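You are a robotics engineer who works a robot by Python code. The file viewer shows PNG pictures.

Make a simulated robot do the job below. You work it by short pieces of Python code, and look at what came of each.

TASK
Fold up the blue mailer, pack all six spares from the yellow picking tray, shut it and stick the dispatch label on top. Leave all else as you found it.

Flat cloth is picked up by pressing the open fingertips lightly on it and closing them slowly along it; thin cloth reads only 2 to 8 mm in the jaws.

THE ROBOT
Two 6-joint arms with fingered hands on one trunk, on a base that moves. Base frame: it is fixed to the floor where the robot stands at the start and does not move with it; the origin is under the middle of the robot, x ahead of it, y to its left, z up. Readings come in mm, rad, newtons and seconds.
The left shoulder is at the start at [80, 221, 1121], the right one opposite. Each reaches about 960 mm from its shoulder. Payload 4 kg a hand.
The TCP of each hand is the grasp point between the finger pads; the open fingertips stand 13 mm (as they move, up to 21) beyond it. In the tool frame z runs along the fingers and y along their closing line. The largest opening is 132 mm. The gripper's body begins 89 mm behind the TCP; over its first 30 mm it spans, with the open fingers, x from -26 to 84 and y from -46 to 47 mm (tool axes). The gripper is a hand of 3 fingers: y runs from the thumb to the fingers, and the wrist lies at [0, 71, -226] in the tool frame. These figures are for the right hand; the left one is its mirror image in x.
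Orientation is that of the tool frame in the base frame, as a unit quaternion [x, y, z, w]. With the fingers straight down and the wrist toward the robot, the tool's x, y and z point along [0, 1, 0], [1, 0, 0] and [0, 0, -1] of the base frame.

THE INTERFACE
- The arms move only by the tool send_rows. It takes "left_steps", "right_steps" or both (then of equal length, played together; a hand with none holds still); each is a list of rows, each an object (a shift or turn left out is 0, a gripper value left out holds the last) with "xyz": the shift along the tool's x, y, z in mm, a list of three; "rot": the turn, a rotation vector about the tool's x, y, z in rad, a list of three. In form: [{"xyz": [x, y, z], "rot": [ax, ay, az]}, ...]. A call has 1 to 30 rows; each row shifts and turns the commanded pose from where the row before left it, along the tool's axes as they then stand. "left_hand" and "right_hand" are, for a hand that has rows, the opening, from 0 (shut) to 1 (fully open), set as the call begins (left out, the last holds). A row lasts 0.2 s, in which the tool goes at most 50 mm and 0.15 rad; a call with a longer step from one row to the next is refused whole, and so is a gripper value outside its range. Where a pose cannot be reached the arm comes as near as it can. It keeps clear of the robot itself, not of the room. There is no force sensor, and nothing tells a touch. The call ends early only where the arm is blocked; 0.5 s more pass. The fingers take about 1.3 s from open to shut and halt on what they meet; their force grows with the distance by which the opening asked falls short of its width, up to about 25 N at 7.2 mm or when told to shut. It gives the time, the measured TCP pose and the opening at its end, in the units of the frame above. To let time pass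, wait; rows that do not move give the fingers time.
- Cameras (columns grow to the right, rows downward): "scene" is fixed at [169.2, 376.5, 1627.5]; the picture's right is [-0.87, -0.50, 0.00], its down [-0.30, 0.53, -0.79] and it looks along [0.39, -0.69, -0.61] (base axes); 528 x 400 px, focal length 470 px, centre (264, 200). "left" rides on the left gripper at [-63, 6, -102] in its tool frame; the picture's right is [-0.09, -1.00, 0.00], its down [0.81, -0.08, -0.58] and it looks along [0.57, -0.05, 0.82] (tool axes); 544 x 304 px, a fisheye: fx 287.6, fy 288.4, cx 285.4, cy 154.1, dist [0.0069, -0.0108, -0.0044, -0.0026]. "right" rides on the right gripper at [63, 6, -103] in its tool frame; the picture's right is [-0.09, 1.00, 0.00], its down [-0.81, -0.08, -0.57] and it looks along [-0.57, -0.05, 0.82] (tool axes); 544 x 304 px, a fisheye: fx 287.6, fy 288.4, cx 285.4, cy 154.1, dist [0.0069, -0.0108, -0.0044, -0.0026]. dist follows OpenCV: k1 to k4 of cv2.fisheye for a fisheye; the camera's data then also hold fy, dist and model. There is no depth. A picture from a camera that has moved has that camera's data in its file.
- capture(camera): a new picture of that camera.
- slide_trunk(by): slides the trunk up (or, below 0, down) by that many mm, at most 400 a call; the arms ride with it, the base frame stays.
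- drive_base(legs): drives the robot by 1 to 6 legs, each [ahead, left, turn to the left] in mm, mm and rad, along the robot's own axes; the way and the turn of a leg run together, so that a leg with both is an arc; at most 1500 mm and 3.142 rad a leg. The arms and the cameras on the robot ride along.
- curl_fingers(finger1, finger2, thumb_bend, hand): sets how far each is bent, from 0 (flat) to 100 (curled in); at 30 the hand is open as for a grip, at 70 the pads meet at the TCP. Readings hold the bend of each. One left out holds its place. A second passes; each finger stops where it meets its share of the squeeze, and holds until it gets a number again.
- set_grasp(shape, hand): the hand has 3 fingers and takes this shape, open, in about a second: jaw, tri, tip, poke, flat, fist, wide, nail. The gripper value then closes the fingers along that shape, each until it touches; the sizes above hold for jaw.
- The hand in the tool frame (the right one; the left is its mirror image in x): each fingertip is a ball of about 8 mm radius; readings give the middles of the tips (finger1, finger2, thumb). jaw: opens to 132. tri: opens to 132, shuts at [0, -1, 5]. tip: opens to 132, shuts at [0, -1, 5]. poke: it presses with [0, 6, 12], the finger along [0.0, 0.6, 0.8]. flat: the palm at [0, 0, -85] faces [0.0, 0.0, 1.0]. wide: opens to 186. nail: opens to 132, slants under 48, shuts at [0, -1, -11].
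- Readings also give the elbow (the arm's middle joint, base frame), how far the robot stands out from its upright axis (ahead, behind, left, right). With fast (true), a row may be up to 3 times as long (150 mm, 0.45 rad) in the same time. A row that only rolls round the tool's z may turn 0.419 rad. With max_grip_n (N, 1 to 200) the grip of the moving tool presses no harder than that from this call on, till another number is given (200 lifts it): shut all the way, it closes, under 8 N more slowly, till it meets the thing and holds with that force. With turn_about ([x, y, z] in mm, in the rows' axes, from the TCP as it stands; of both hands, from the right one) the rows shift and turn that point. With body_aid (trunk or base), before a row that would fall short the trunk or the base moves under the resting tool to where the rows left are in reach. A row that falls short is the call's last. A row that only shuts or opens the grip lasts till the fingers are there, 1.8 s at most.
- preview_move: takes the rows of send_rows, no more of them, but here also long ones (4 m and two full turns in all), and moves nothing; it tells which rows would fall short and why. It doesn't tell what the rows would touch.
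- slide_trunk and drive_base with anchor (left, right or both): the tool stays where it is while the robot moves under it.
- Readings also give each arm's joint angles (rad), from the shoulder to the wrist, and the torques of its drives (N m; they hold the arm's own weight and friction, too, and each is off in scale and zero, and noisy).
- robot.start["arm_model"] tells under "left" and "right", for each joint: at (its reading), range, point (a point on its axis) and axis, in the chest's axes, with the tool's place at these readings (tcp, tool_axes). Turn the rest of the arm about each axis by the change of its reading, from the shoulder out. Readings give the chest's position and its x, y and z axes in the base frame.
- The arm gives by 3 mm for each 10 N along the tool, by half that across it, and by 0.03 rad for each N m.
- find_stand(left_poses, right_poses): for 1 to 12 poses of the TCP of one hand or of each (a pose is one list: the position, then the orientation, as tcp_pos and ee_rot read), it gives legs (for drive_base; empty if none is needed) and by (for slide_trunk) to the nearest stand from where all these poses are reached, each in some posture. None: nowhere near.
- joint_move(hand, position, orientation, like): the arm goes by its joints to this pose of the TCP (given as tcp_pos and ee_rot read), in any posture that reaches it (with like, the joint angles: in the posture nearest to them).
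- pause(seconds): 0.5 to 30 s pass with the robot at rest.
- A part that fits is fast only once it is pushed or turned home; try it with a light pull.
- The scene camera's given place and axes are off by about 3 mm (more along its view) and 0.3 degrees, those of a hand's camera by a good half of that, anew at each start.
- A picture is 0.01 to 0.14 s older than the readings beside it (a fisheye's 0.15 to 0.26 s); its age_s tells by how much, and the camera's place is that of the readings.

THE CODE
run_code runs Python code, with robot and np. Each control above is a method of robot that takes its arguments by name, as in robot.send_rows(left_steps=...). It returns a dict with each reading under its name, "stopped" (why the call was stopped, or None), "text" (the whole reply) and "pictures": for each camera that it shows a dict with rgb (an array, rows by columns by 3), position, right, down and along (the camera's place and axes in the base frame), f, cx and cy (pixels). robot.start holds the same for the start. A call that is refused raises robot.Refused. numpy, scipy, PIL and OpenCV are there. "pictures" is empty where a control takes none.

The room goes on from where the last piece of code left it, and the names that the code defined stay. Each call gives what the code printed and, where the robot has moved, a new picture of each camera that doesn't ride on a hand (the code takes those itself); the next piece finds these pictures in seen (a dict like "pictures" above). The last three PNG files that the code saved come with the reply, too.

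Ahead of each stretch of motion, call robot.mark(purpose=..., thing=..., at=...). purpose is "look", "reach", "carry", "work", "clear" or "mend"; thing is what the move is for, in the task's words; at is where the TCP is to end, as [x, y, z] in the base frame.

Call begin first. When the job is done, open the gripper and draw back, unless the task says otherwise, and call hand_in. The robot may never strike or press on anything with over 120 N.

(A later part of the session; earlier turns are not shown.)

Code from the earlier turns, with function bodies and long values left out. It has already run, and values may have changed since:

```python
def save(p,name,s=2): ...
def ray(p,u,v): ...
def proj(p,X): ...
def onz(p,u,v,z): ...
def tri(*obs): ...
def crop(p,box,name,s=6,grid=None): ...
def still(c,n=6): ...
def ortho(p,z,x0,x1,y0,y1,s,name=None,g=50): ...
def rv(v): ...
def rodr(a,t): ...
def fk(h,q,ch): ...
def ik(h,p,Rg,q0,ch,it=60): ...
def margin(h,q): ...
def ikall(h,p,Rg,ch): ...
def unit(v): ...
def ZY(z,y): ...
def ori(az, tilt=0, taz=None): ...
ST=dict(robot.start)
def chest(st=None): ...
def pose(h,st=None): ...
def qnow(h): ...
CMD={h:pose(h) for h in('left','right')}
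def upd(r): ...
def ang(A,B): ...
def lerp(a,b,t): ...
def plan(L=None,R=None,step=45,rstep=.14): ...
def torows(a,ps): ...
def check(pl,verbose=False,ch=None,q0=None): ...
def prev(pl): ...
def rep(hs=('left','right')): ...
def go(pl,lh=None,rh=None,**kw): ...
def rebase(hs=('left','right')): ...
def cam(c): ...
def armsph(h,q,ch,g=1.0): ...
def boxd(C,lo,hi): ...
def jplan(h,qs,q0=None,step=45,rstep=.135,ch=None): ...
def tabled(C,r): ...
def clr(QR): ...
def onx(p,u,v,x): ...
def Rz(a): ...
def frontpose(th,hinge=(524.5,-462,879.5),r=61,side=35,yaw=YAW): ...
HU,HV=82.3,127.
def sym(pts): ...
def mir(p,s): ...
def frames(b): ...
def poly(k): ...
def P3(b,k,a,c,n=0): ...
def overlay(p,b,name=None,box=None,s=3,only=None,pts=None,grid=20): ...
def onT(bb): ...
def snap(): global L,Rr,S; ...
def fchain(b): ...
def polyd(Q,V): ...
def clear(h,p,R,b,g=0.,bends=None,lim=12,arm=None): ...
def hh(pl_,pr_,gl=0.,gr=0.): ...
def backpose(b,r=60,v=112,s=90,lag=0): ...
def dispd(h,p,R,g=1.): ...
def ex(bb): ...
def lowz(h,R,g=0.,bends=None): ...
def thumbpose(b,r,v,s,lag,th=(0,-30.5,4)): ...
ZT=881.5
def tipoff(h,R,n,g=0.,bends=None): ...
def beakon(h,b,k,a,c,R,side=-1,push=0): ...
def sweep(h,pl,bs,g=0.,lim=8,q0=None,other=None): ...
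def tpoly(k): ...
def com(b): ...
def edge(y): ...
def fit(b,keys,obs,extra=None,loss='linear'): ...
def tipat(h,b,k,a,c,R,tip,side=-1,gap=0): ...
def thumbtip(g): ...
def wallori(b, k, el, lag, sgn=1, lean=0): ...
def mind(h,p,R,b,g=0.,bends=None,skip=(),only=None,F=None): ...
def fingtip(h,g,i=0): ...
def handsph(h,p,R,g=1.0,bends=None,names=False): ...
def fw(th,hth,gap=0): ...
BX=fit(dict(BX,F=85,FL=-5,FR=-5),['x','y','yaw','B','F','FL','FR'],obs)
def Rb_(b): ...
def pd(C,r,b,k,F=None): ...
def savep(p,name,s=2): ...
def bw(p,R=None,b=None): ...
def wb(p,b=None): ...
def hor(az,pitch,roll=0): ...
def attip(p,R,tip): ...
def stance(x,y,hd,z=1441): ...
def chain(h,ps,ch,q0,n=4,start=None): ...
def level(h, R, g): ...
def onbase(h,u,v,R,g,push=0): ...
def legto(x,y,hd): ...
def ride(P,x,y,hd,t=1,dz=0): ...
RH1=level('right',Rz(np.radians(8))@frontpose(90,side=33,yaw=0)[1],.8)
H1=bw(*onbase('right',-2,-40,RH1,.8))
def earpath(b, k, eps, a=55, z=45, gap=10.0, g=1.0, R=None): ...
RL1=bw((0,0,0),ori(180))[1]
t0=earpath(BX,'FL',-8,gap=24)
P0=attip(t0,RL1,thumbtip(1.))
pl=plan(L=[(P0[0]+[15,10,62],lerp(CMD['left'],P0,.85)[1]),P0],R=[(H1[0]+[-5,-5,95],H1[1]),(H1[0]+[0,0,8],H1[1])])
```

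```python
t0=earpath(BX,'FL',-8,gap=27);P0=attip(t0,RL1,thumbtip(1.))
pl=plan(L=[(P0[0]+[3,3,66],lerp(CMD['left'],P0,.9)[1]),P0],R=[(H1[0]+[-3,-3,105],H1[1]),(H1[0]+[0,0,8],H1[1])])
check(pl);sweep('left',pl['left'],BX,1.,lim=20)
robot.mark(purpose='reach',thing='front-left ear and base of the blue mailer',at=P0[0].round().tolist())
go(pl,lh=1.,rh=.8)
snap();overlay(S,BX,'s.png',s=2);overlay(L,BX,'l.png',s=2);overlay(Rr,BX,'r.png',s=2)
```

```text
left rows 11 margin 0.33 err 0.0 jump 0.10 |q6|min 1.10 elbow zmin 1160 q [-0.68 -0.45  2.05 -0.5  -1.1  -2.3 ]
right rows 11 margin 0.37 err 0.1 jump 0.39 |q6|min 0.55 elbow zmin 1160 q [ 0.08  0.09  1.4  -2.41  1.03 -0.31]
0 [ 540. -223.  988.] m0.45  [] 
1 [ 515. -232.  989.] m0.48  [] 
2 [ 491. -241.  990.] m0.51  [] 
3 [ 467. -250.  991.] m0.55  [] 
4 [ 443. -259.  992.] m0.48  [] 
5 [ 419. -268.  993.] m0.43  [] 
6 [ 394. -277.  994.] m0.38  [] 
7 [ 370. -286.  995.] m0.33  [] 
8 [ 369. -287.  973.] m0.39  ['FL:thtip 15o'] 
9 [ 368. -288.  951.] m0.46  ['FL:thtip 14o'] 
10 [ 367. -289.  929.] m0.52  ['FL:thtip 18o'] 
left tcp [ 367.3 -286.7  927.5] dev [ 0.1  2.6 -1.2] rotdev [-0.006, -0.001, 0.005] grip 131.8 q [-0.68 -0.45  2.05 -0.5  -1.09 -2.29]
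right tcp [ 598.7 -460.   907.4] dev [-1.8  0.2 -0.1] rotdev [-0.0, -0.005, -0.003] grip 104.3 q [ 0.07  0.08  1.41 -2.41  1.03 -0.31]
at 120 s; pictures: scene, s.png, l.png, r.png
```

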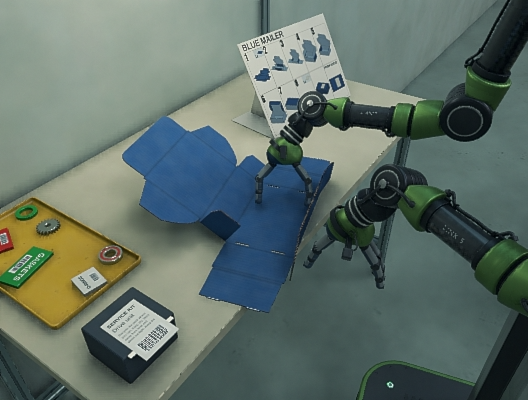

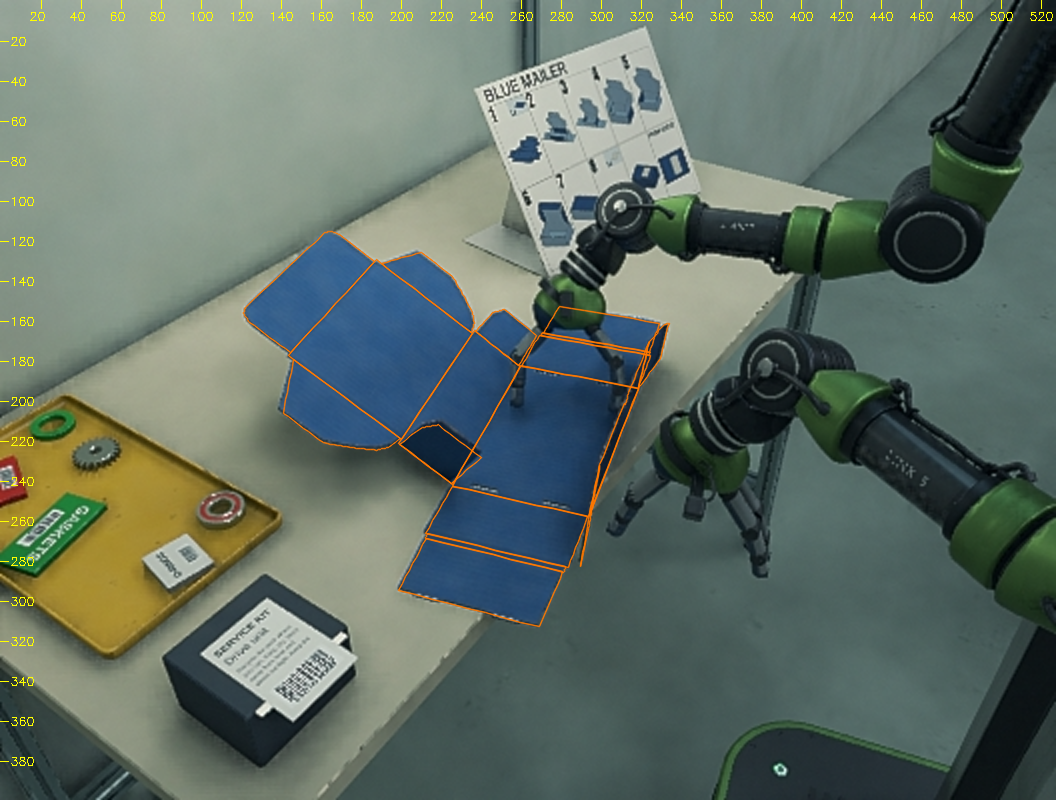

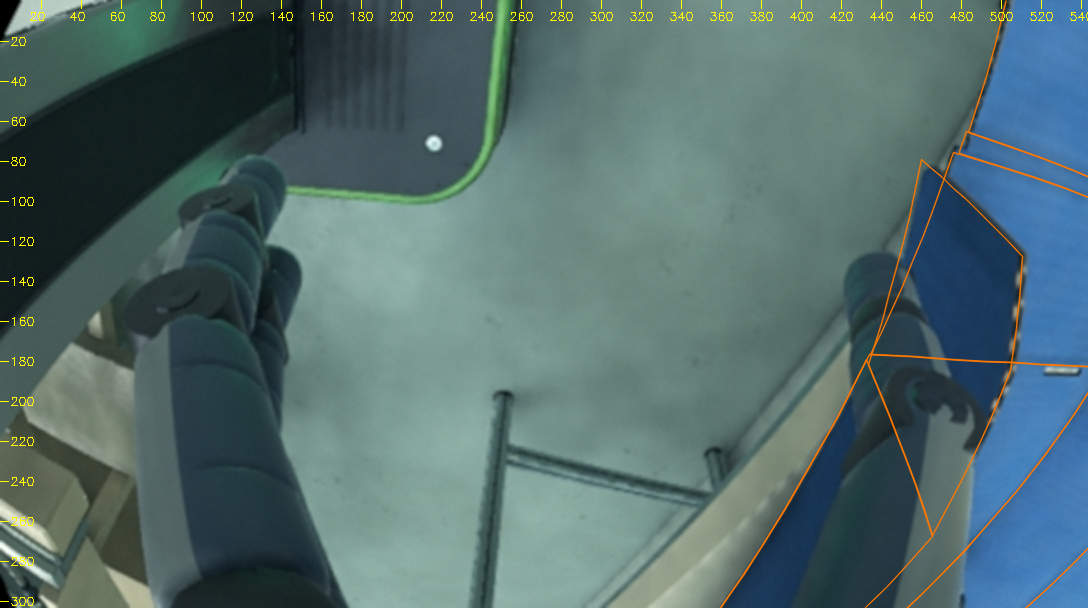

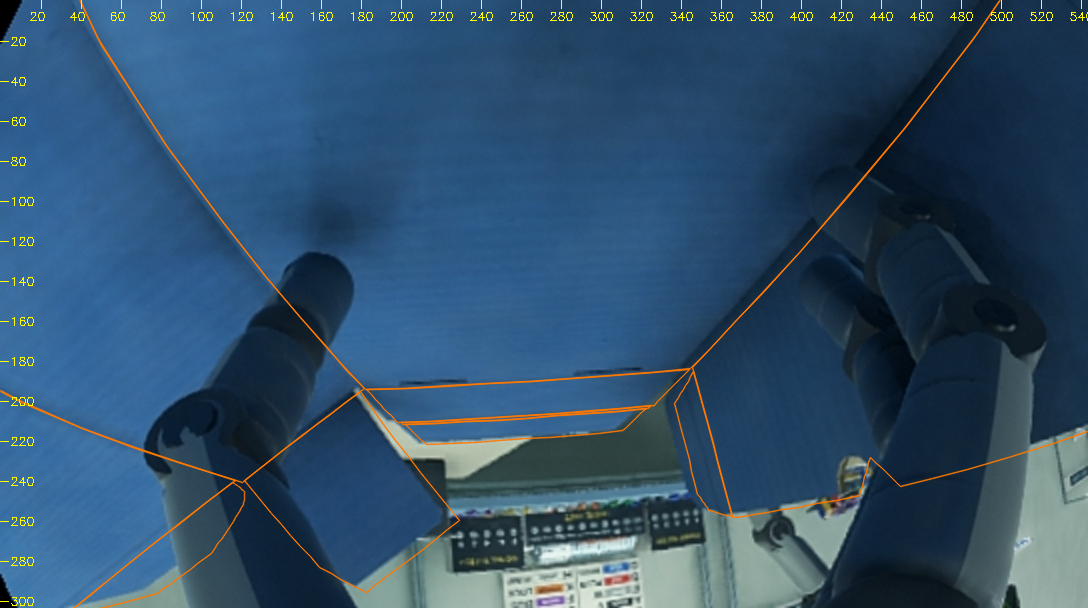

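```python
H1p=(H1[0]+[0,0,-5.5],H1[1])
robot.mark(purpose='work',thing='front-left ear of the blue mailer',at=bw((-85,76,50)).round().tolist())
go(plan(R=[H1p],step=8))
arc=[attip(earpath(BX,'FL',e,a=55,z=46),RL1,thumbtip(1.)) for e in(-8,12,32,52,72,92,112,128,142)]
pl=plan(L=arc,step=25);check(pl)
print([hh(a,H1p,1.,.8)[0] for a in pl['left']])
go(pl);rep(['right'])
snap();BX['FL']=142;overlay(S,BX,'s.png',box=(160,100,420,330),s=4);overlay(L,BX,'l.png',s=2);overlay(Rr,BX,'r.png',s=2)
```

```text
right tcp [ 601.2 -459.6  899. ] dev [0.7 0.6 5. ] rotdev [0.001, -0.006, -0.003] grip 104.4 q [ 0.07  0.09  1.37 -2.4   1.01 -0.33]
left rows 9 margin 0.52 err 0.0 jump 0.07 |q6|min 1.08 elbow zmin 1159 q [-0.73 -0.13  1.82 -0.5  -1.2  -2.3 ]
[205, 205, 200, 191, 177, 161, 142, 127, 115]
left tcp [ 458.8 -355.8  939.5] dev [-0.3  4.1  1.3] rotdev [-0.001, -0.004, 0.007] grip 131.8 q [-0.73 -0.14  1.84 -0.5  -1.2  -2.3 ]
right tcp [ 601.8 -458.6  900.2] dev [1.3 1.6 6.2] rotdev [0.001, -0.006, -0.003] grip 105.3 q [ 0.08  0.09  1.37 -2.4   1.01 -0.33]
at 124 s; pictures: scene, s.png, l.png, r.png
```

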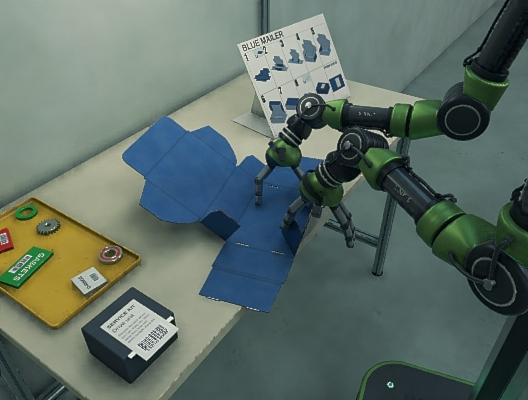

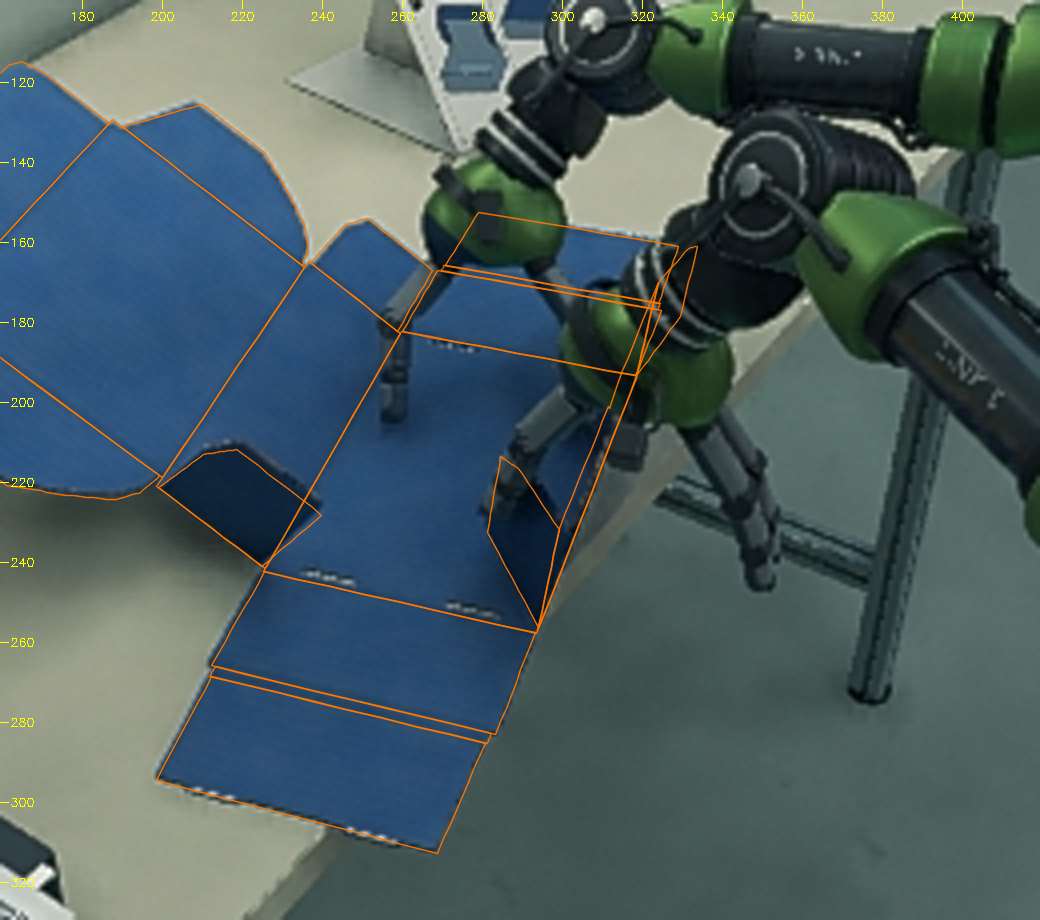

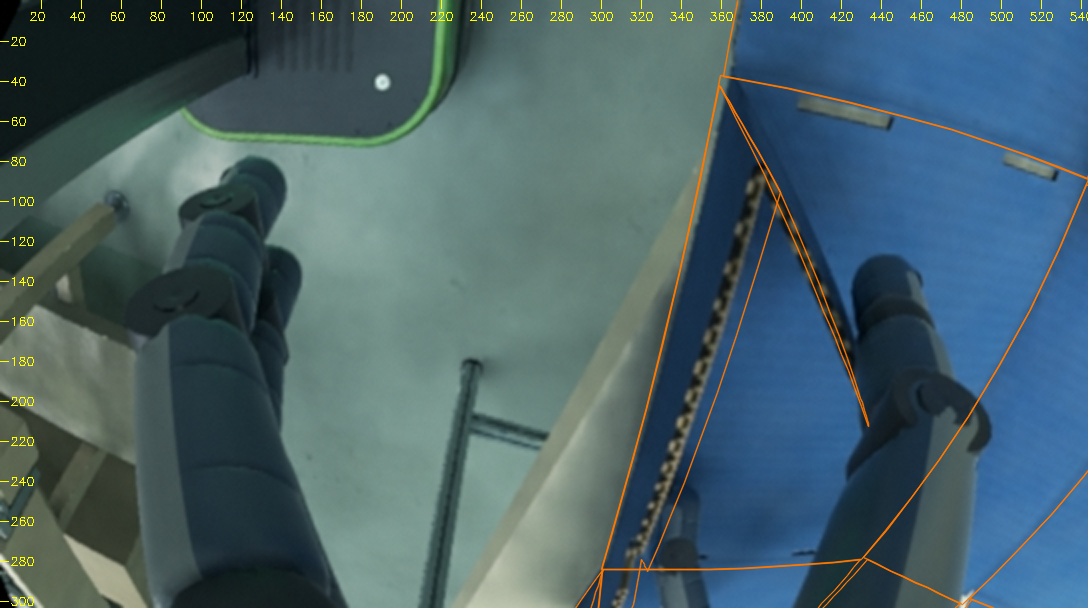

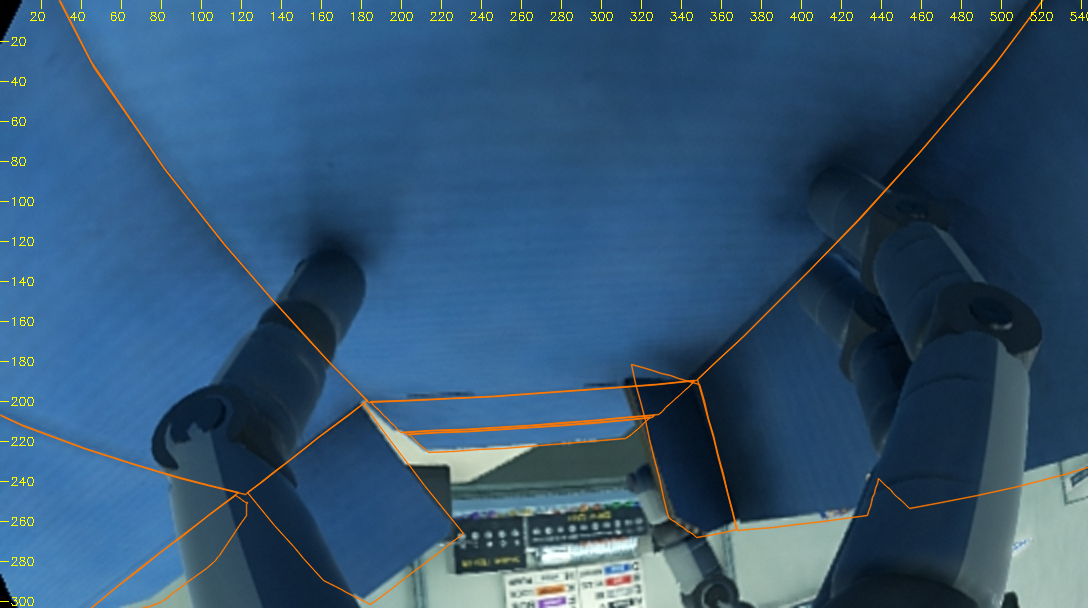

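```python
Pq=bw((-84,72,54),ori(180))
pl=plan(L=[Pq],step=9);print(len(pl['left']),hh(Pq,H1p,0.,.8))
go(pl,lh=0.,max_grip_n=10)
upd(robot.pause(seconds=8));rep()
print(ST['left_bend'],ST['left_fingertips'])
snap();BX['FL']=175;BX['F']=88;overlay(S,BX,'s.png',box=(160,100,420,330),s=4);overlay(L,BX,'l.png',s=2);overlay(Rr,BX,'r.png',s=2)
```

```text
5 (90, 'f2tip', 'f2tip')
left tcp [ 496.1 -363.9  936.6] dev [-1.3  3.5 -0.2] rotdev [-0.001, -0.002, 0.004] grip 108.9 q [-0.69 -0.05  1.74 -0.48 -1.18 -2.33]
left tcp [ 496.  -364.2  935. ] dev [-1.4  3.2 -1.8] rotdev [-0.001, -0.002, 0.004] grip 27.1 q [-0.69 -0.05  1.74 -0.49 -1.18 -2.33]
right tcp [ 602.3 -458.6  899.5] dev [1.8 1.6 5.5] rotdev [0.0, -0.003, -0.004] grip 105.0 q [ 0.07  0.09  1.37 -2.4   1.01 -0.32]
[75.0, 75.0, 51.0] [[-12.1, -4.6, 3.2], [12.4, -5.2, 3.3], [0.9, -43.2, 5.0]]
at 136 s; pictures: scene, s.png, l.png, r.png
```

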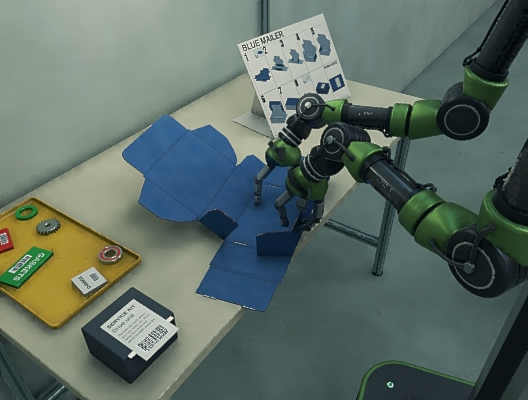

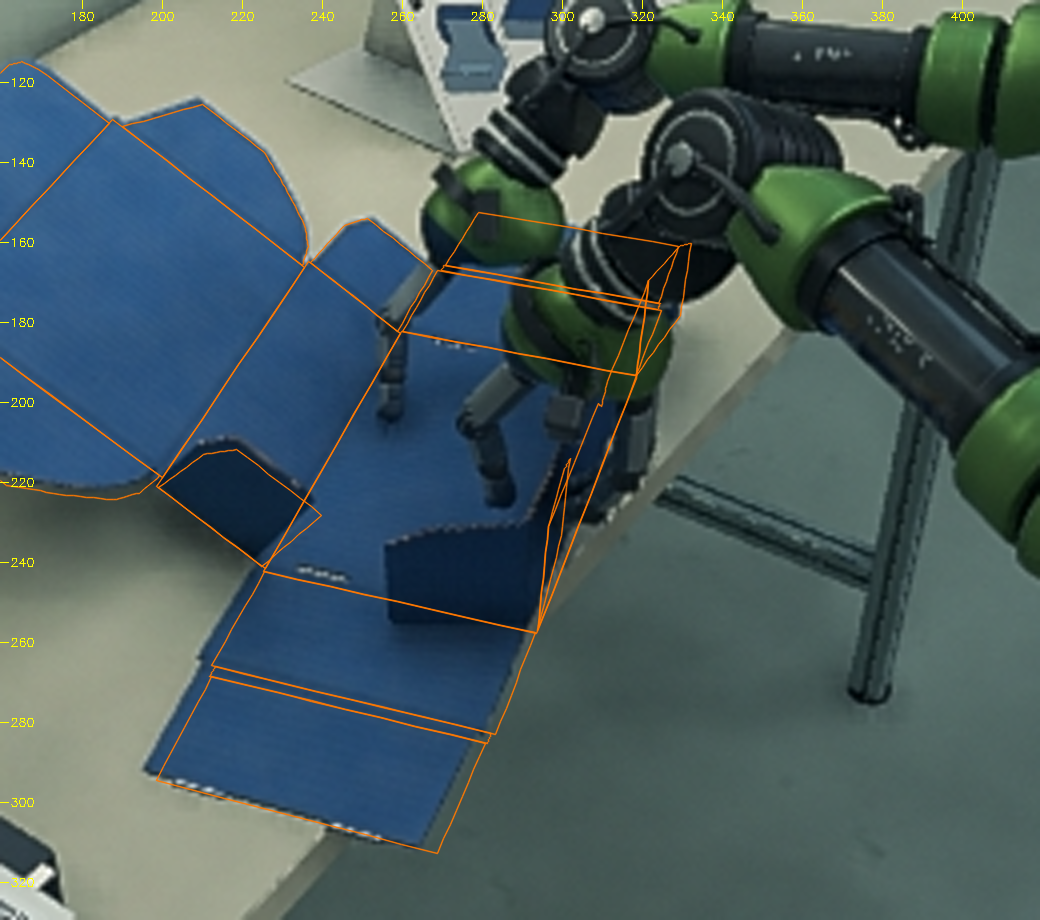

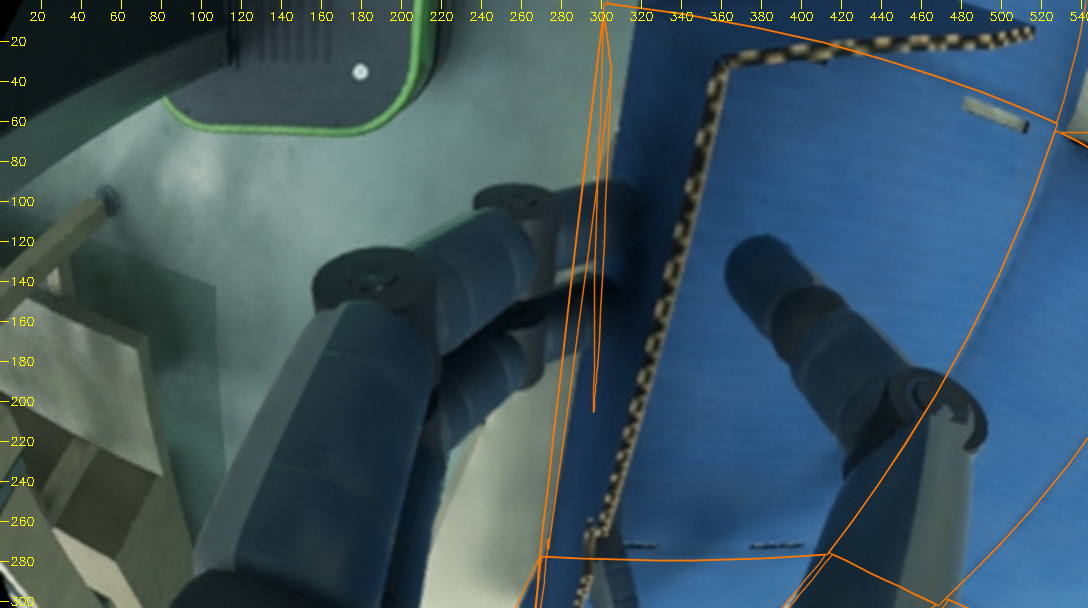

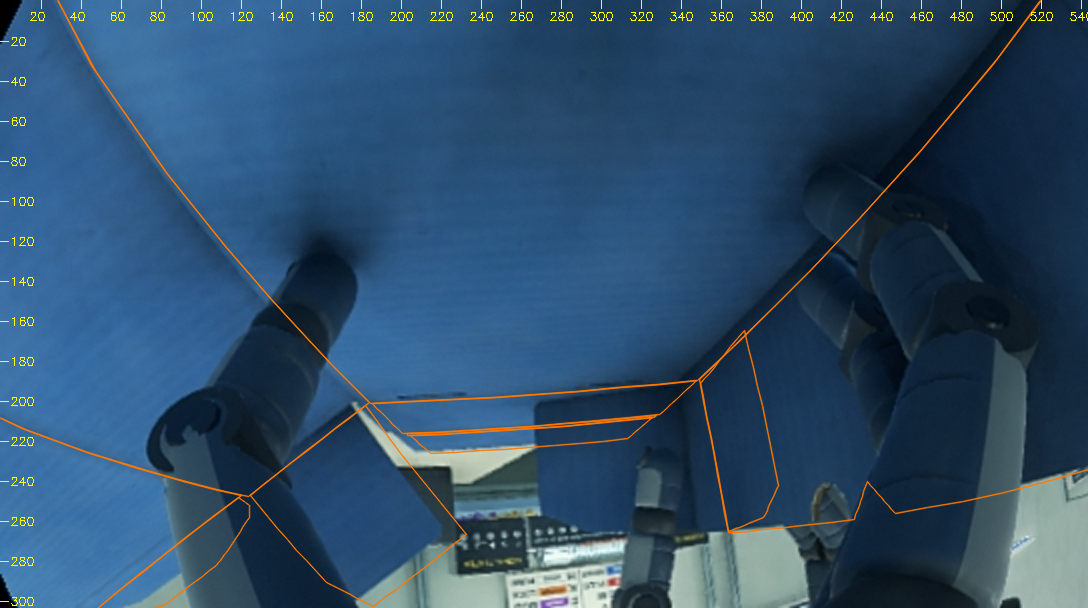

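```python
BX['FL']=75;BX['F']=91
crop(S,(180,200,320,325),'s.png',s=8,grid=10);crop(S,(110,100,290,235),'s2.png',s=6,grid=10);crop(Rr,(150,170,400,300),'r.png',s=5,grid=10)
```

```text
at 136 s; pictures: s.png, s2.png, r.png
```

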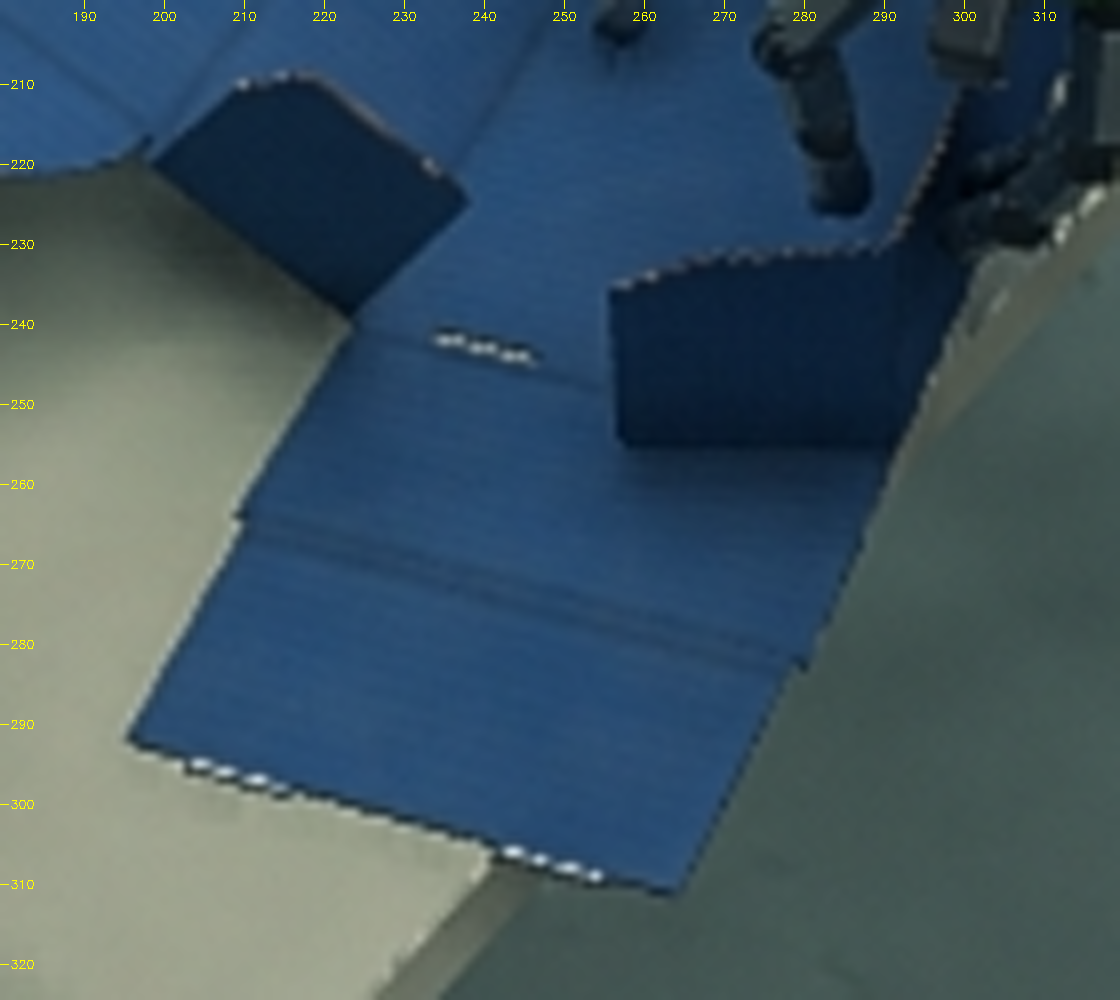

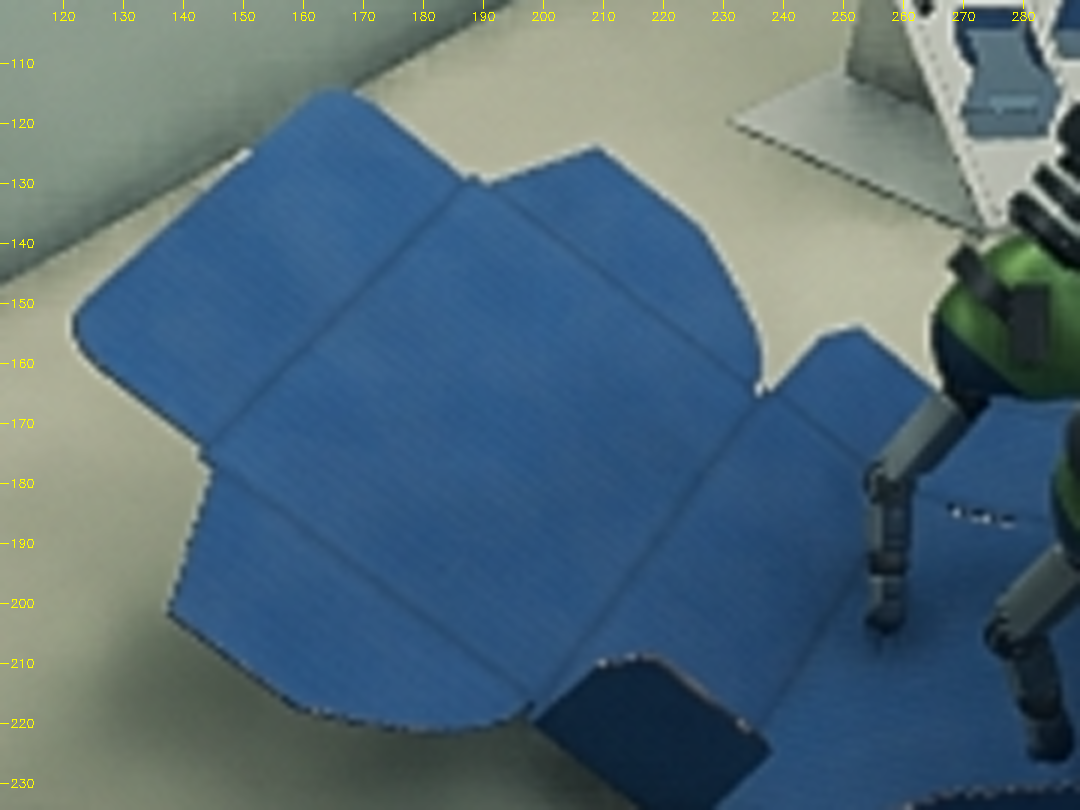

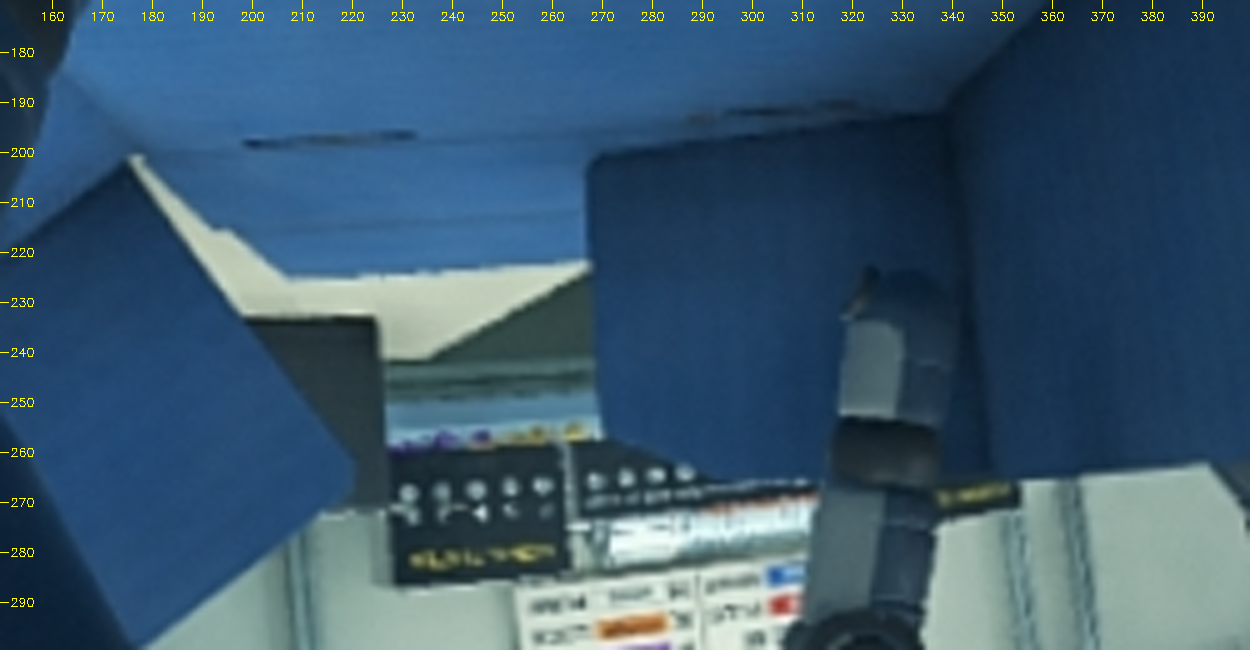

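```python
obs=[(S,'IL',77,-76,195.3,292),(S,'IL',77,76,264.3,311.3),(S,'OL',80,-81.5,208.7,264),(S,'OL',80,81.5,280.3,283),(S,'FL',79,2.5,257.3,255),(S,'FL',79,62,255.6,235.6),(S,'FL',0,78,290.5,230.5),(S,'BL',79,-2.5,238,224.5),(S,'BL',79,-62,218,208.6),(S,'BL',0,-78,198.6,220),(S,'DL',73,-122,137.3,201.5),(S,'DR',73,122,209,124),
(Rr,'FL',79,2.5,267,201),(Rr,'FL',79,62,270,257),(Rr,'BL',79,-2.5,221,264),(Rr,'FL',0,78,348,265),(Rr,'FL',0,2.5,339,192),(Rr,'BL',0,-2.5,176,201)]
BX=fit(BX,['x','y','yaw','F','FL','B','BL','lid'],obs)
overlay(L,BX,'l.png',s=2)
# hook search with insertion
def hookpose(th,side,yw,u,v,fb,push=0):
    R=Rz(np.radians(yw))@frontpose(th,side=side,yaw=0)[1];c=fchain(fb)[2]
    tips=[R@np.array([x,c[0],c[1]]) for x in(12,-12)];t=min(tips,key=lambda t:t[2])
    return np.array([u,v,9.2-push])-t,R
for th,side,yw,u,v,fb,tb in[(65,65,0,35,-105,40,68),(65,55,0,35,-105,40,68),(55,65,0,35,-105,40,62),(75,55,0,25,-100,40,68)]:
    H=hookpose(th,side,yw,u,v,fb);W=bw(*H);print(th,side,H[0].round(),[q.round(2).tolist() for q in ikall('right',*W,chest())])
    for B_,t_ in[(35,0),(35,20),(50,35),(70,55),(90,tb)]:
        c=fchain(t_)[2];print('  B',B_,'tb',t_,'thumb',(H[0]+H[1]@np.array([0,-c[0],c[1]])).round(),clear('right',*W,dict(BX,B=B_),bends=[fb,fb,t_],lim=6))
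```

```text
{'x': 600.6, 'y': -421.0, 'yaw': 11.1, 'F': 92.3, 'FL': 72.7, 'B': 35.7, 'BL': 84.6, 'lid': -0.5} res [0.7 0.1 0.3 1.4 1.8 1.3 0.9 0.6 0.6 1.9 2.3 0.8 0.7 1.  2.9 2.1 2.  1.4]
65 65 [  81. -104.   45.] []
  B 35 tb 0 thumb [ 172. -115.   93.] ['base:f1tip 0i', 'OR:f1m 5i', 'table:f1tip 2']
  B 35 tb 20 thumb [ 157. -105.   81.] ['base:f1tip 0i', 'OR:f1m 5i', 'table:f1tip 2']
  B 50 tb 35 thumb [ 142. -100.   71.] ['base:f1tip 0i', 'B:thtip 4i', 'lid:thtip -9i', 'DR:thd -3i', 'OR:f1m 5i', 'table:f1tip 2']
  B 70 tb 55 thumb [ 112. -100.   57.] ['base:f1tip 0i', 'B:thm -1o', 'BR:thm -1o', 'lid:thm 1o', 'DR:thp -7o', 'OR:f1m 5i', 'table:f1tip 2']
  B 90 tb 68 thumb [  92. -100.   48.] ['base:f1tip 0i', 'B:thtip 1o', 'BR:body -4i', 'OR:f1m 5i', 'table:f1tip 2']
65 55 [  81. -102.   45.] [[0.34, 0.31, 0.83, 1.67, -1.05, 1.99], [0.34, 0.31, 0.83, -1.47, 1.05, -1.15]]
  B 35 tb 0 thumb [ 171. -112.   94.] ['base:f1tip -0i', 'table:f1tip 2']
  B 35 tb 20 thumb [ 157. -103.   80.] ['base:f1tip -0i', 'table:f1tip 2']
  B 50 tb 35 thumb [142. -98.  70.] ['base:f1tip -0i', 'B:thtip 3o', 'lid:thtip -9o', 'DR:thd -1i', 'table:f1tip 2']
  B 70 tb 55 thumb [112. -98.  56.] ['base:f1tip -0i', 'B:thm -2o', 'BR:thm -1o', 'lid:thm -3o', 'DR:thp -12i', 'table:f1tip 2']
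  B 90 tb 68 thumb [ 93. -98.  47.] ['base:f1tip -0i', 'B:thtip 1o', 'BR:cam 2i', 'DR:thp 0o', 'table:f1tip 2']
55 65 [  74. -104.   53.] []
  B 35 tb 0 thumb [ 155. -115.  115.] ['base:f1tip 0i', 'OR:f1m 4i', 'table:f1tip 2']
  B 35 tb 20 thumb [ 142. -105.  101.] ['base:f1tip 0i', 'OR:f1m 4i', 'table:f1tip 2']
  B 50 tb 35 thumb [ 129. -100.   88.] ['base:f1tip 0i', 'OR:f1m 4i', 'table:f1tip 2']
  B 70 tb 55 thumb [ 102. -100.   70.] ['base:f1tip 0i', 'B:thd -5i', 'BR:thm 2i', 'lid:thm -6i', 'DR:thm -6i', 'OR:f1m 4i', 'table:f1tip 2']
  B 90 tb 62 thumb [  93. -100.   63.] ['base:f1tip 0i', 'B:thtip 2o', 'BR:cam 3i', 'DR:thp -2o', 'OR:f1m 4i', 'table:f1tip 2']
75 55 [ 77. -97.  36.] [[0.32, 0.32, 0.85, 1.51, -1.0, 2.22], [0.32, 0.32, 0.85, -1.63, 1.0, -0.92]]
  B 35 tb 0 thumb [ 174. -107.   69.] ['base:f1tip -0i', 'lid:thtip -5i', 'DR:thd 1i', 'table:f1tip 2']
  B 35 tb 20 thumb [157. -98.  58.] ['base:f1tip -0i', 'lid:thtip -4i', 'table:f1tip 2']
  B 50 tb 35 thumb [141. -93.  50.] ['base:f1tip -0i', 'B:thm -7o', 'BR:thm -2i', 'lid:thm -9o', 'DR:thm -7i', 'table:f1tip 2']
  B 70 tb 55 thumb [109. -93.  42.] ['base:f1tip -0i', 'B:thm -1o', 'BR:thp -3o', 'lid:thm 3o', 'DR:thp -8o', 'table:f1tip 2']
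  B 90 tb 68 thumb [ 89. -93.  36.] ['base:f1tip -0i', 'B:thtip -3o', 'BR:body -0i', 'DR:body -3i', 'table:f1tip 2']
at 136 s; pictures: l.png
```

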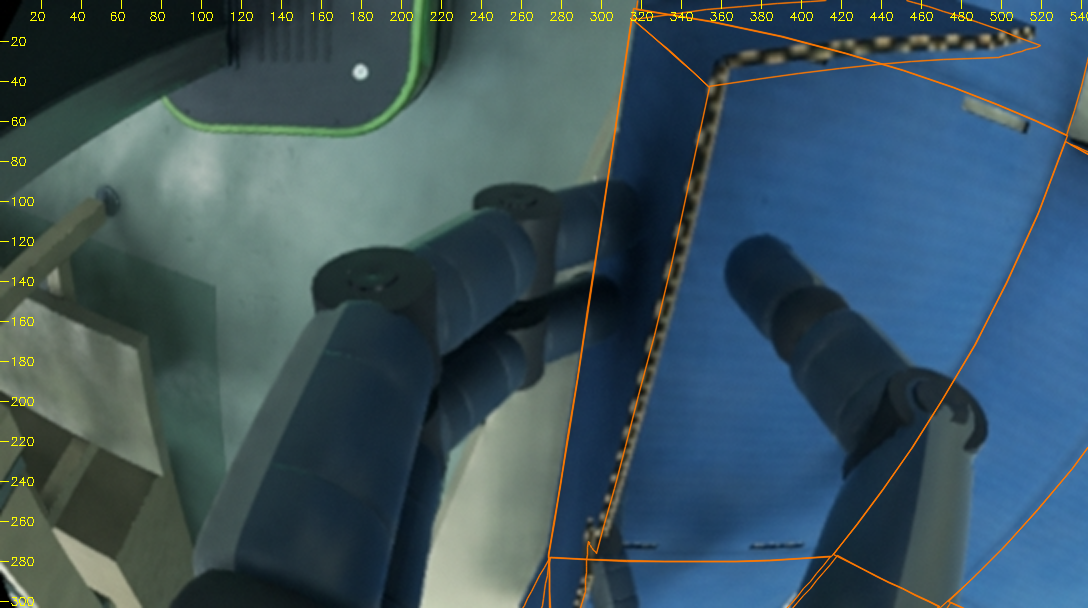

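```python
from scipy.optimize import minimize
def wristpt(P): return P[0]+P[1]@np.array([0,71,-226.])
def hookfinal(x,Bf=87):
    th,side,yw,v,g=x;R=Rz(np.radians(yw))@frontpose(th,side=side,yaw=0)[1]
    tt=R@np.array(thumbtip(g));f=min([R@np.array(fingtip('right',g,i)) for i in(0,1)],key=lambda t:t[2])
    z=9.2-f[2];zt=z+tt[2];u=HU+zt/np.tan(np.radians(Bf))+9.2/np.sin(np.radians(Bf))-tt[0]
    p=np.array([u,v-f[1],z]);return p,R,p+tt,p+f
def clr2(h,W,b,g,skipn=(),bends=None):
    C,r,N=handsph(h,*W,g,bends,True);F=frames(b);out={}
    for k in F:
        m=np.array([(k,n) not in skipn for n in N]);d=pd(C[m],r[m],b,k,F);out[k]=d.min()
    return out
SK={('B','thtip'),('B','thd'),('base','f1tip'),('base','f2tip'),('base','f1d'),('base','f2d')}
rng=np.random.default_rng(0);res=[]
bb=dict(BX,B=87,F=85)
qh=np.array([0.34,0.31,0.83,-1.47,1.05,-1.15])
for i in range(2500):
    x=[rng.uniform(45,80),rng.uniform(40,75),rng.uniform(-25,25),rng.uniform(-105,-85),rng.uniform(.35,.9)]
    p,R,t,f=hookfinal(x)
    if not(42<t[2]<74 and t[1]>-114):continue
    W=bw(p,R);c=clr2('right',W,bb,x[4],SK);m=min(c.values())
    if m>-3:
        q,e=ik('right',*W,qh,chest(),it=25);res.append((round(m,1),np.round(x,2).tolist(),t.round().tolist(),f.round().tolist(),min(c,key=c.get),round(e),q.round(2).tolist()))
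for r in sorted(res,reverse=True)[:25]:print(r)
```

```text
(np.float64(-2.4), [60.23, 67.88, -2.47, -104.35, 0.55], [95.0, -103.0, 62.0], [24.0, -104.0, 9.0], 'DR', 0, [0.41, 0.53, 0.25, -1.24, 1.35, -1.47])
at 136 s; pictures: none, as the robot has not moved
```

```python
def softclr(h,W,b,g,soft,skipn=(),bends=None,rngs=None):
    C,r,N=handsph(h,*W,g,bends,True);b=dict(b);tot=0
    for k in soft:
        best=None
        for a in sorted(np.arange(-15,46,3),key=abs):
            bb=dict(b,**{k:b[k]+a});d=pd(C,r,bb,k).min()
            if d>0:best=a;break
        if best is None:best=99
        b[k]+=best;tot=max(tot,abs(best)*(2 if best<0 else 1))
    F=frames(b);m=1e9;mk=''
    for k in F:
        if k in soft:continue
        s=np.array([(k,n) not in skipn for n in N]);d=pd(C[s],r[s],b,k,F).min()
        if d<m:m,mk=d,k
    return m,mk,tot,{k:int(b[k]) for k in soft}
res=[]
for i in range(1500):
    x=[rng.uniform(52,76),rng.uniform(50,72),rng.uniform(-20,15),rng.uniform(-108,-90),rng.uniform(.4,.8)]
    p,R,t,f=hookfinal(x)
    if not(42<t[2]<70 and t[1]>-112):continue
    W=bw(p,R);c=clr2('right',W,bb,x[4],SK)
    if min(v for k,v in c.items() if k not in('BR','DR'))<0 or min(c.values())<-14:continue
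    m,mk,tot,an=softclr('right',W,bb,x[4],('BR','DR'),SK)
    q,e=ik('right',*W,qh,chest(),it=25);res.append((tot,round(m,1),mk,an,np.round(x,2).tolist(),t.round().tolist(),f.round().tolist(),round(e),q.round(2).tolist()))
for r in sorted(res,key=lambda r:r[0])[:25]:print(r)
```

```text
(np.int64(6), np.float64(2.2), 'base', {'BR': 6, 'DR': 6}, [63.57, 58.95, 5.74, -107.97, 0.41], [94.0, -96.0, 50.0], [37.0, -108.0, 9.0], 0, [0.38, 0.44, 0.53, -1.43, 1.25, -1.3])
(np.int64(9), np.float64(1.5), 'OR', {'BR': 3, 'DR': 9}, [61.98, 66.26, 6.4, -106.85, 0.58], [95.0, -94.0, 62.0], [20.0, -107.0, 9.0], 15, [0.4, 0.48, 0.44, -1.39, 1.38, -1.3])
(np.int64(12), np.float64(5.0), 'base', {'BR': -3, 'DR': 12}, [69.06, 54.45, 11.34, -107.15, 0.43], [94.0, -88.0, 44.0], [32.0, -107.0, 9.0], 0, [0.35, 0.43, 0.64, -1.59, 1.21, -1.16])
(np.int64(15), np.float64(0.1), 'base', {'BR': 15, 'DR': 15}, [57.61, 65.87, -2.55, -104.64, 0.53], [95.0, -103.0, 64.0], [29.0, -105.0, 9.0], 0, [0.4, 0.43, 0.44, -1.24, 1.32, -1.44])
(np.int64(15), np.float64(1.3), 'B', {'BR': 0, 'DR': 15}, [62.08, 65.13, 4.6, -105.83, 0.6], [95.0, -95.0, 63.0], [17.0, -106.0, 9.0], 3, [0.4, 0.6, 0.17, -1.35, 1.38, -1.46])
(np.int64(18), np.float64(0.8), 'B', {'BR': 18, 'DR': 12}, [62.06, 67.61, -3.8, -105.1, 0.62], [95.0, -106.0, 65.0], [14.0, -105.0, 9.0], 0, [0.41, 0.39, 0.53, -1.28, 1.28, -1.31])
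(np.int64(18), np.float64(0.3), 'base', {'BR': -9, 'DR': 12}, [58.21, 65.22, 9.52, -104.31, 0.52], [95.0, -88.0, 63.0], [31.0, -104.0, 9.0], 24, [0.39, 0.49, 0.43, -1.38, 1.43, -1.35])
(np.int64(18), np.float64(0.2), 'base', {'BR': 0, 'DR': 18}, [56.61, 64.31, 2.23, -106.9, 0.53], [95.0, -99.0, 65.0], [30.0, -107.0, 9.0], 2, [0.4, 0.62, 0.1, -1.26, 1.41, -1.61])
(np.int64(18), np.float64(4.7), 'base', {'BR': -9, 'DR': 15}, [67.11, 55.71, 13.3, -105.71, 0.48], [94.0, -83.0, 49.0], [29.0, -106.0, 9.0], 0, [0.35, 0.48, 0.52, -1.56, 1.27, -1.24])
(np.int64(18), np.float64(1.9), 'B', {'BR': 18, 'DR': 15}, [69.73, 53.58, 1.15, -105.76, 0.45], [94.0, -97.0, 44.0], [27.0, -106.0, 9.0], 0, [0.35, 0.25, 0.92, -1.59, 1.04, -1.03])
(np.int64(18), np.float64(1.0), 'B', {'BR': 18, 'DR': 6}, [61.51, 59.95, -3.55, -105.92, 0.4], [94.0, -103.0, 51.0], [38.0, -106.0, 9.0], 0, [0.38, 0.29, 0.75, -1.33, 1.13, -1.28])
(np.int64(21), np.float64(2.0), 'B', {'BR': 21, 'DR': 0}, [64.85, 64.14, -4.98, -107.15, 0.59], [95.0, -109.0, 58.0], [15.0, -107.0, 9.0], 0, [0.41, 0.29, 0.74, -1.35, 1.16, -1.19])
(np.int64(21), np.float64(0.1), 'B', {'BR': 21, 'DR': 18}, [61.8, 64.77, -2.24, -107.24, 0.64], [95.0, -105.0, 66.0], [13.0, -107.0, 9.0], 0, [0.41, 0.34, 0.65, -1.33, 1.24, -1.27])
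(np.int64(21), np.float64(0.6), 'B', {'BR': 21, 'DR': 9}, [66.26, 63.27, -1.4, -105.57, 0.61], [95.0, -102.0, 57.0], [12.0, -106.0, 9.0], 0, [0.4, 0.32, 0.71, -1.4, 1.19, -1.17])
(np.int64(21), np.float64(0.3), 'base', {'BR': -9, 'DR': 21}, [58.87, 67.99, 6.51, -97.22, 0.59], [95.0, -84.0, 67.0], [23.0, -97.0, 9.0], 22, [0.38, 0.47, 0.43, -1.34, 1.42, -1.34])
(np.int64(21), np.float64(1.0), 'base', {'BR': -3, 'DR': 21}, [57.73, 60.71, 8.16, -103.93, 0.48], [95.0, -89.0, 60.0], [35.0, -104.0, 9.0], 3, [0.38, 0.66, 0.07, -1.34, 1.4, -1.61])
(np.int64(21), np.float64(0.5), 'B', {'BR': 0, 'DR': 21}, [61.5, 60.63, 4.1, -106.84, 0.54], [95.0, -96.0, 60.0], [24.0, -107.0, 9.0], 0, [0.39, 0.4, 0.59, -1.39, 1.27, -1.3])
(np.int64(24), np.float64(0.3), 'B', {'BR': 24, 'DR': 18}, [61.47, 65.39, -7.3, -103.25, 0.61], [95.0, -108.0, 64.0], [17.0, -103.0, 9.0], 0, [0.4, 0.28, 0.74, -1.27, 1.17, -1.27])
(np.int64(24), np.float64(0.7), 'lid', {'BR': -9, 'DR': 24}, [61.22, 62.97, 11.75, -103.5, 0.65], [95.0, -81.0, 67.0], [14.0, -104.0, 9.0], 10, [0.38, 0.69, 0.03, -1.41, 1.43, -1.53])
(np.int64(24), np.float64(0.0), 'base', {'BR': -3, 'DR': 24}, [55.84, 59.5, 5.36, -100.03, 0.41], [95.0, -89.0, 57.0], [43.0, -100.0, 9.0], 0, [0.37, 0.48, 0.41, -1.31, 1.32, -1.5])
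(np.int64(24), np.float64(0.3), 'lid', {'BR': 0, 'DR': 24}, [59.47, 64.38, 5.5, -104.38, 0.63], [95.0, -92.0, 68.0], [17.0, -104.0, 9.0], 2, [0.4, 0.56, 0.25, -1.34, 1.39, -1.47])
(np.int64(24), np.float64(3.2), 'base', {'BR': -12, 'DR': 15}, [62.07, 54.12, 14.86, -107.57, 0.42], [94.0, -86.0, 51.0], [39.0, -108.0, 9.0], 0, [0.36, 0.52, 0.43, -1.51, 1.31, -1.38])
(np.int64(24), np.float64(0.4), 'B', {'BR': 24, 'DR': 18}, [69.75, 53.51, -4.77, -107.13, 0.57], [94.0, -107.0, 49.0], [13.0, -107.0, 9.0], 0, [0.36, 0.16, 1.06, -1.58, 0.95, -0.97])
(np.int64(24), np.float64(0.8), 'B', {'BR': 3, 'DR': 24}, [62.97, 56.24, 3.77, -103.07, 0.44], [94.0, -92.0, 52.0], [34.0, -103.0, 9.0], 0, [0.36, 0.32, 0.76, -1.45, 1.16, -1.23])
(np.int64(24), np.float64(0.9), 'base', {'BR': -12, 'DR': 15}, [59.0, 60.41, 10.8, -101.81, 0.44], [94.0, -85.0, 56.0], [39.0, -102.0, 9.0], 61, [0.37, 0.53, 0.37, -1.4, 1.37, -1.42])
at 136 s; pictures: none, as the robot has not moved
```

```python
GH=.48;XH=[64,60,3,-107,GH];pH,RH,tH,fH=hookfinal(XH);WH=bw(pH,RH)
qH,e=ik('right',*WH,qh,chest());print(tH.round(),fH.round(),qH,e,softclr('right',WH,bb,GH,('BR','DR'),SK),clear('right',*WH,bb,GH,lim=25,arm=qH))
def hookat(B_,x,gap=0):
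    th,side,yw,al,v=x;R=Rz(np.radians(yw))@frontpose(th,side=side,yaw=0)[1];t=np.radians(B_)
    tip=np.array([HU+al*np.cos(t)+(9.2+gap)*np.sin(t),v,al*np.sin(t)-(9.2+gap)*np.cos(t)])
    return attip(tip,R,thumbtip(GH))
def hcost(x,B_,xprev,ret=False):
    W=bw(*hookat(B_,x));b=dict(BX,B=B_,F=85);c=clr2('right',W,b,GH,{('B','thtip')})
    C,r=handsph('right',*W,GH);c['tab']=(C[:,2]-r).min()-ZT-2.4
    if ret:return c
    pen=sum(max(0,(4 if k not in('B',) else 0)-v)**2*(.3 if k in('BR','DR') else 1) for k,v in c.items())
    w=np.array([.004,.02,.02,.02,.05])
    return pen+(w*(np.array(x)-xprev)**2).sum()+max(0,-x[4]-104)**2+max(0,x[3]-70)**2+max(0,45-x[3])**2+max(0,x[1]-66)**2*.3
xp=np.array([64,60,3,53,-99.]);HP={}
for B_ in(80,70,60,50,42,35):
    s=minimize(hcost,xp+[6,0,0,0,0],args=(B_,xp),method='Powell',options=dict(maxiter=8,xtol=.2,ftol=.01));xp=s.x;HP[B_]=xp
    c=hcost(xp,B_,xp,True);W=bw(*hookat(B_,xp));q,e=ik('right',*W,qH,chest())
    print(B_,xp.round(),{k:round(v) for k,v in c.items() if v<10},q,round(e))
```

```text
[ 94. -98.  53.] [  28. -107.    9.] [ 0.38  0.38  0.64 -1.42  1.22 -1.24] 0.0013318362466970379 (np.float64(2.0978506125848435), 'B', np.int64(9), {'BR': 9, 'DR': 9}) ['base:f1tip -0i', 'B:thtip 0o', 'BR:thp -2o', 'lid:thm 6o', 'DR:thp -3o', 'OR:f1m 3i', 'SR:cam 14i', 'IR:cam 12i', 'table:f1tip 2']
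80 [  77.   62.    9.   54. -100.] {'B': 3, 'BR': 4, 'DR': 4} [ 0.38  0.64  0.24 -1.58  1.25 -1.15] 0
70 [  82.   64.   11.   54. -100.] {'B': 2, 'BR': 4, 'lid': 10, 'DR': 4} [ 0.37  0.77  0.03 -1.63  1.25 -1.14] 18
60 [  90.   65.   12.   54. -101.] {'B': 2, 'BR': 4, 'lid': 10, 'DR': 4, 'tab': 9} [ 0.35  0.79  0.03 -1.73  1.22 -0.97] 31
50 [  99.   66.   13.   53. -102.] {'B': 2, 'BR': 4, 'lid': 10, 'DR': 4, 'tab': 7} [ 0.33  0.81  0.06 -1.87  1.2  -0.76] 45
42 [ 109.   66.   13.   51. -103.] {'B': 2, 'BR': 4, 'DR': 4, 'tab': 7} [ 0.32  0.79  0.14 -2.02  1.2  -0.52] 60
35 [ 120.   67.   13.   50. -104.] {'B': 2, 'BR': 4, 'DR': 4, 'tab': 9} [ 0.3   0.68  0.43 -2.21  1.3  -0.17] 67
at 136 s; pictures: none, as the robot has not moved
```

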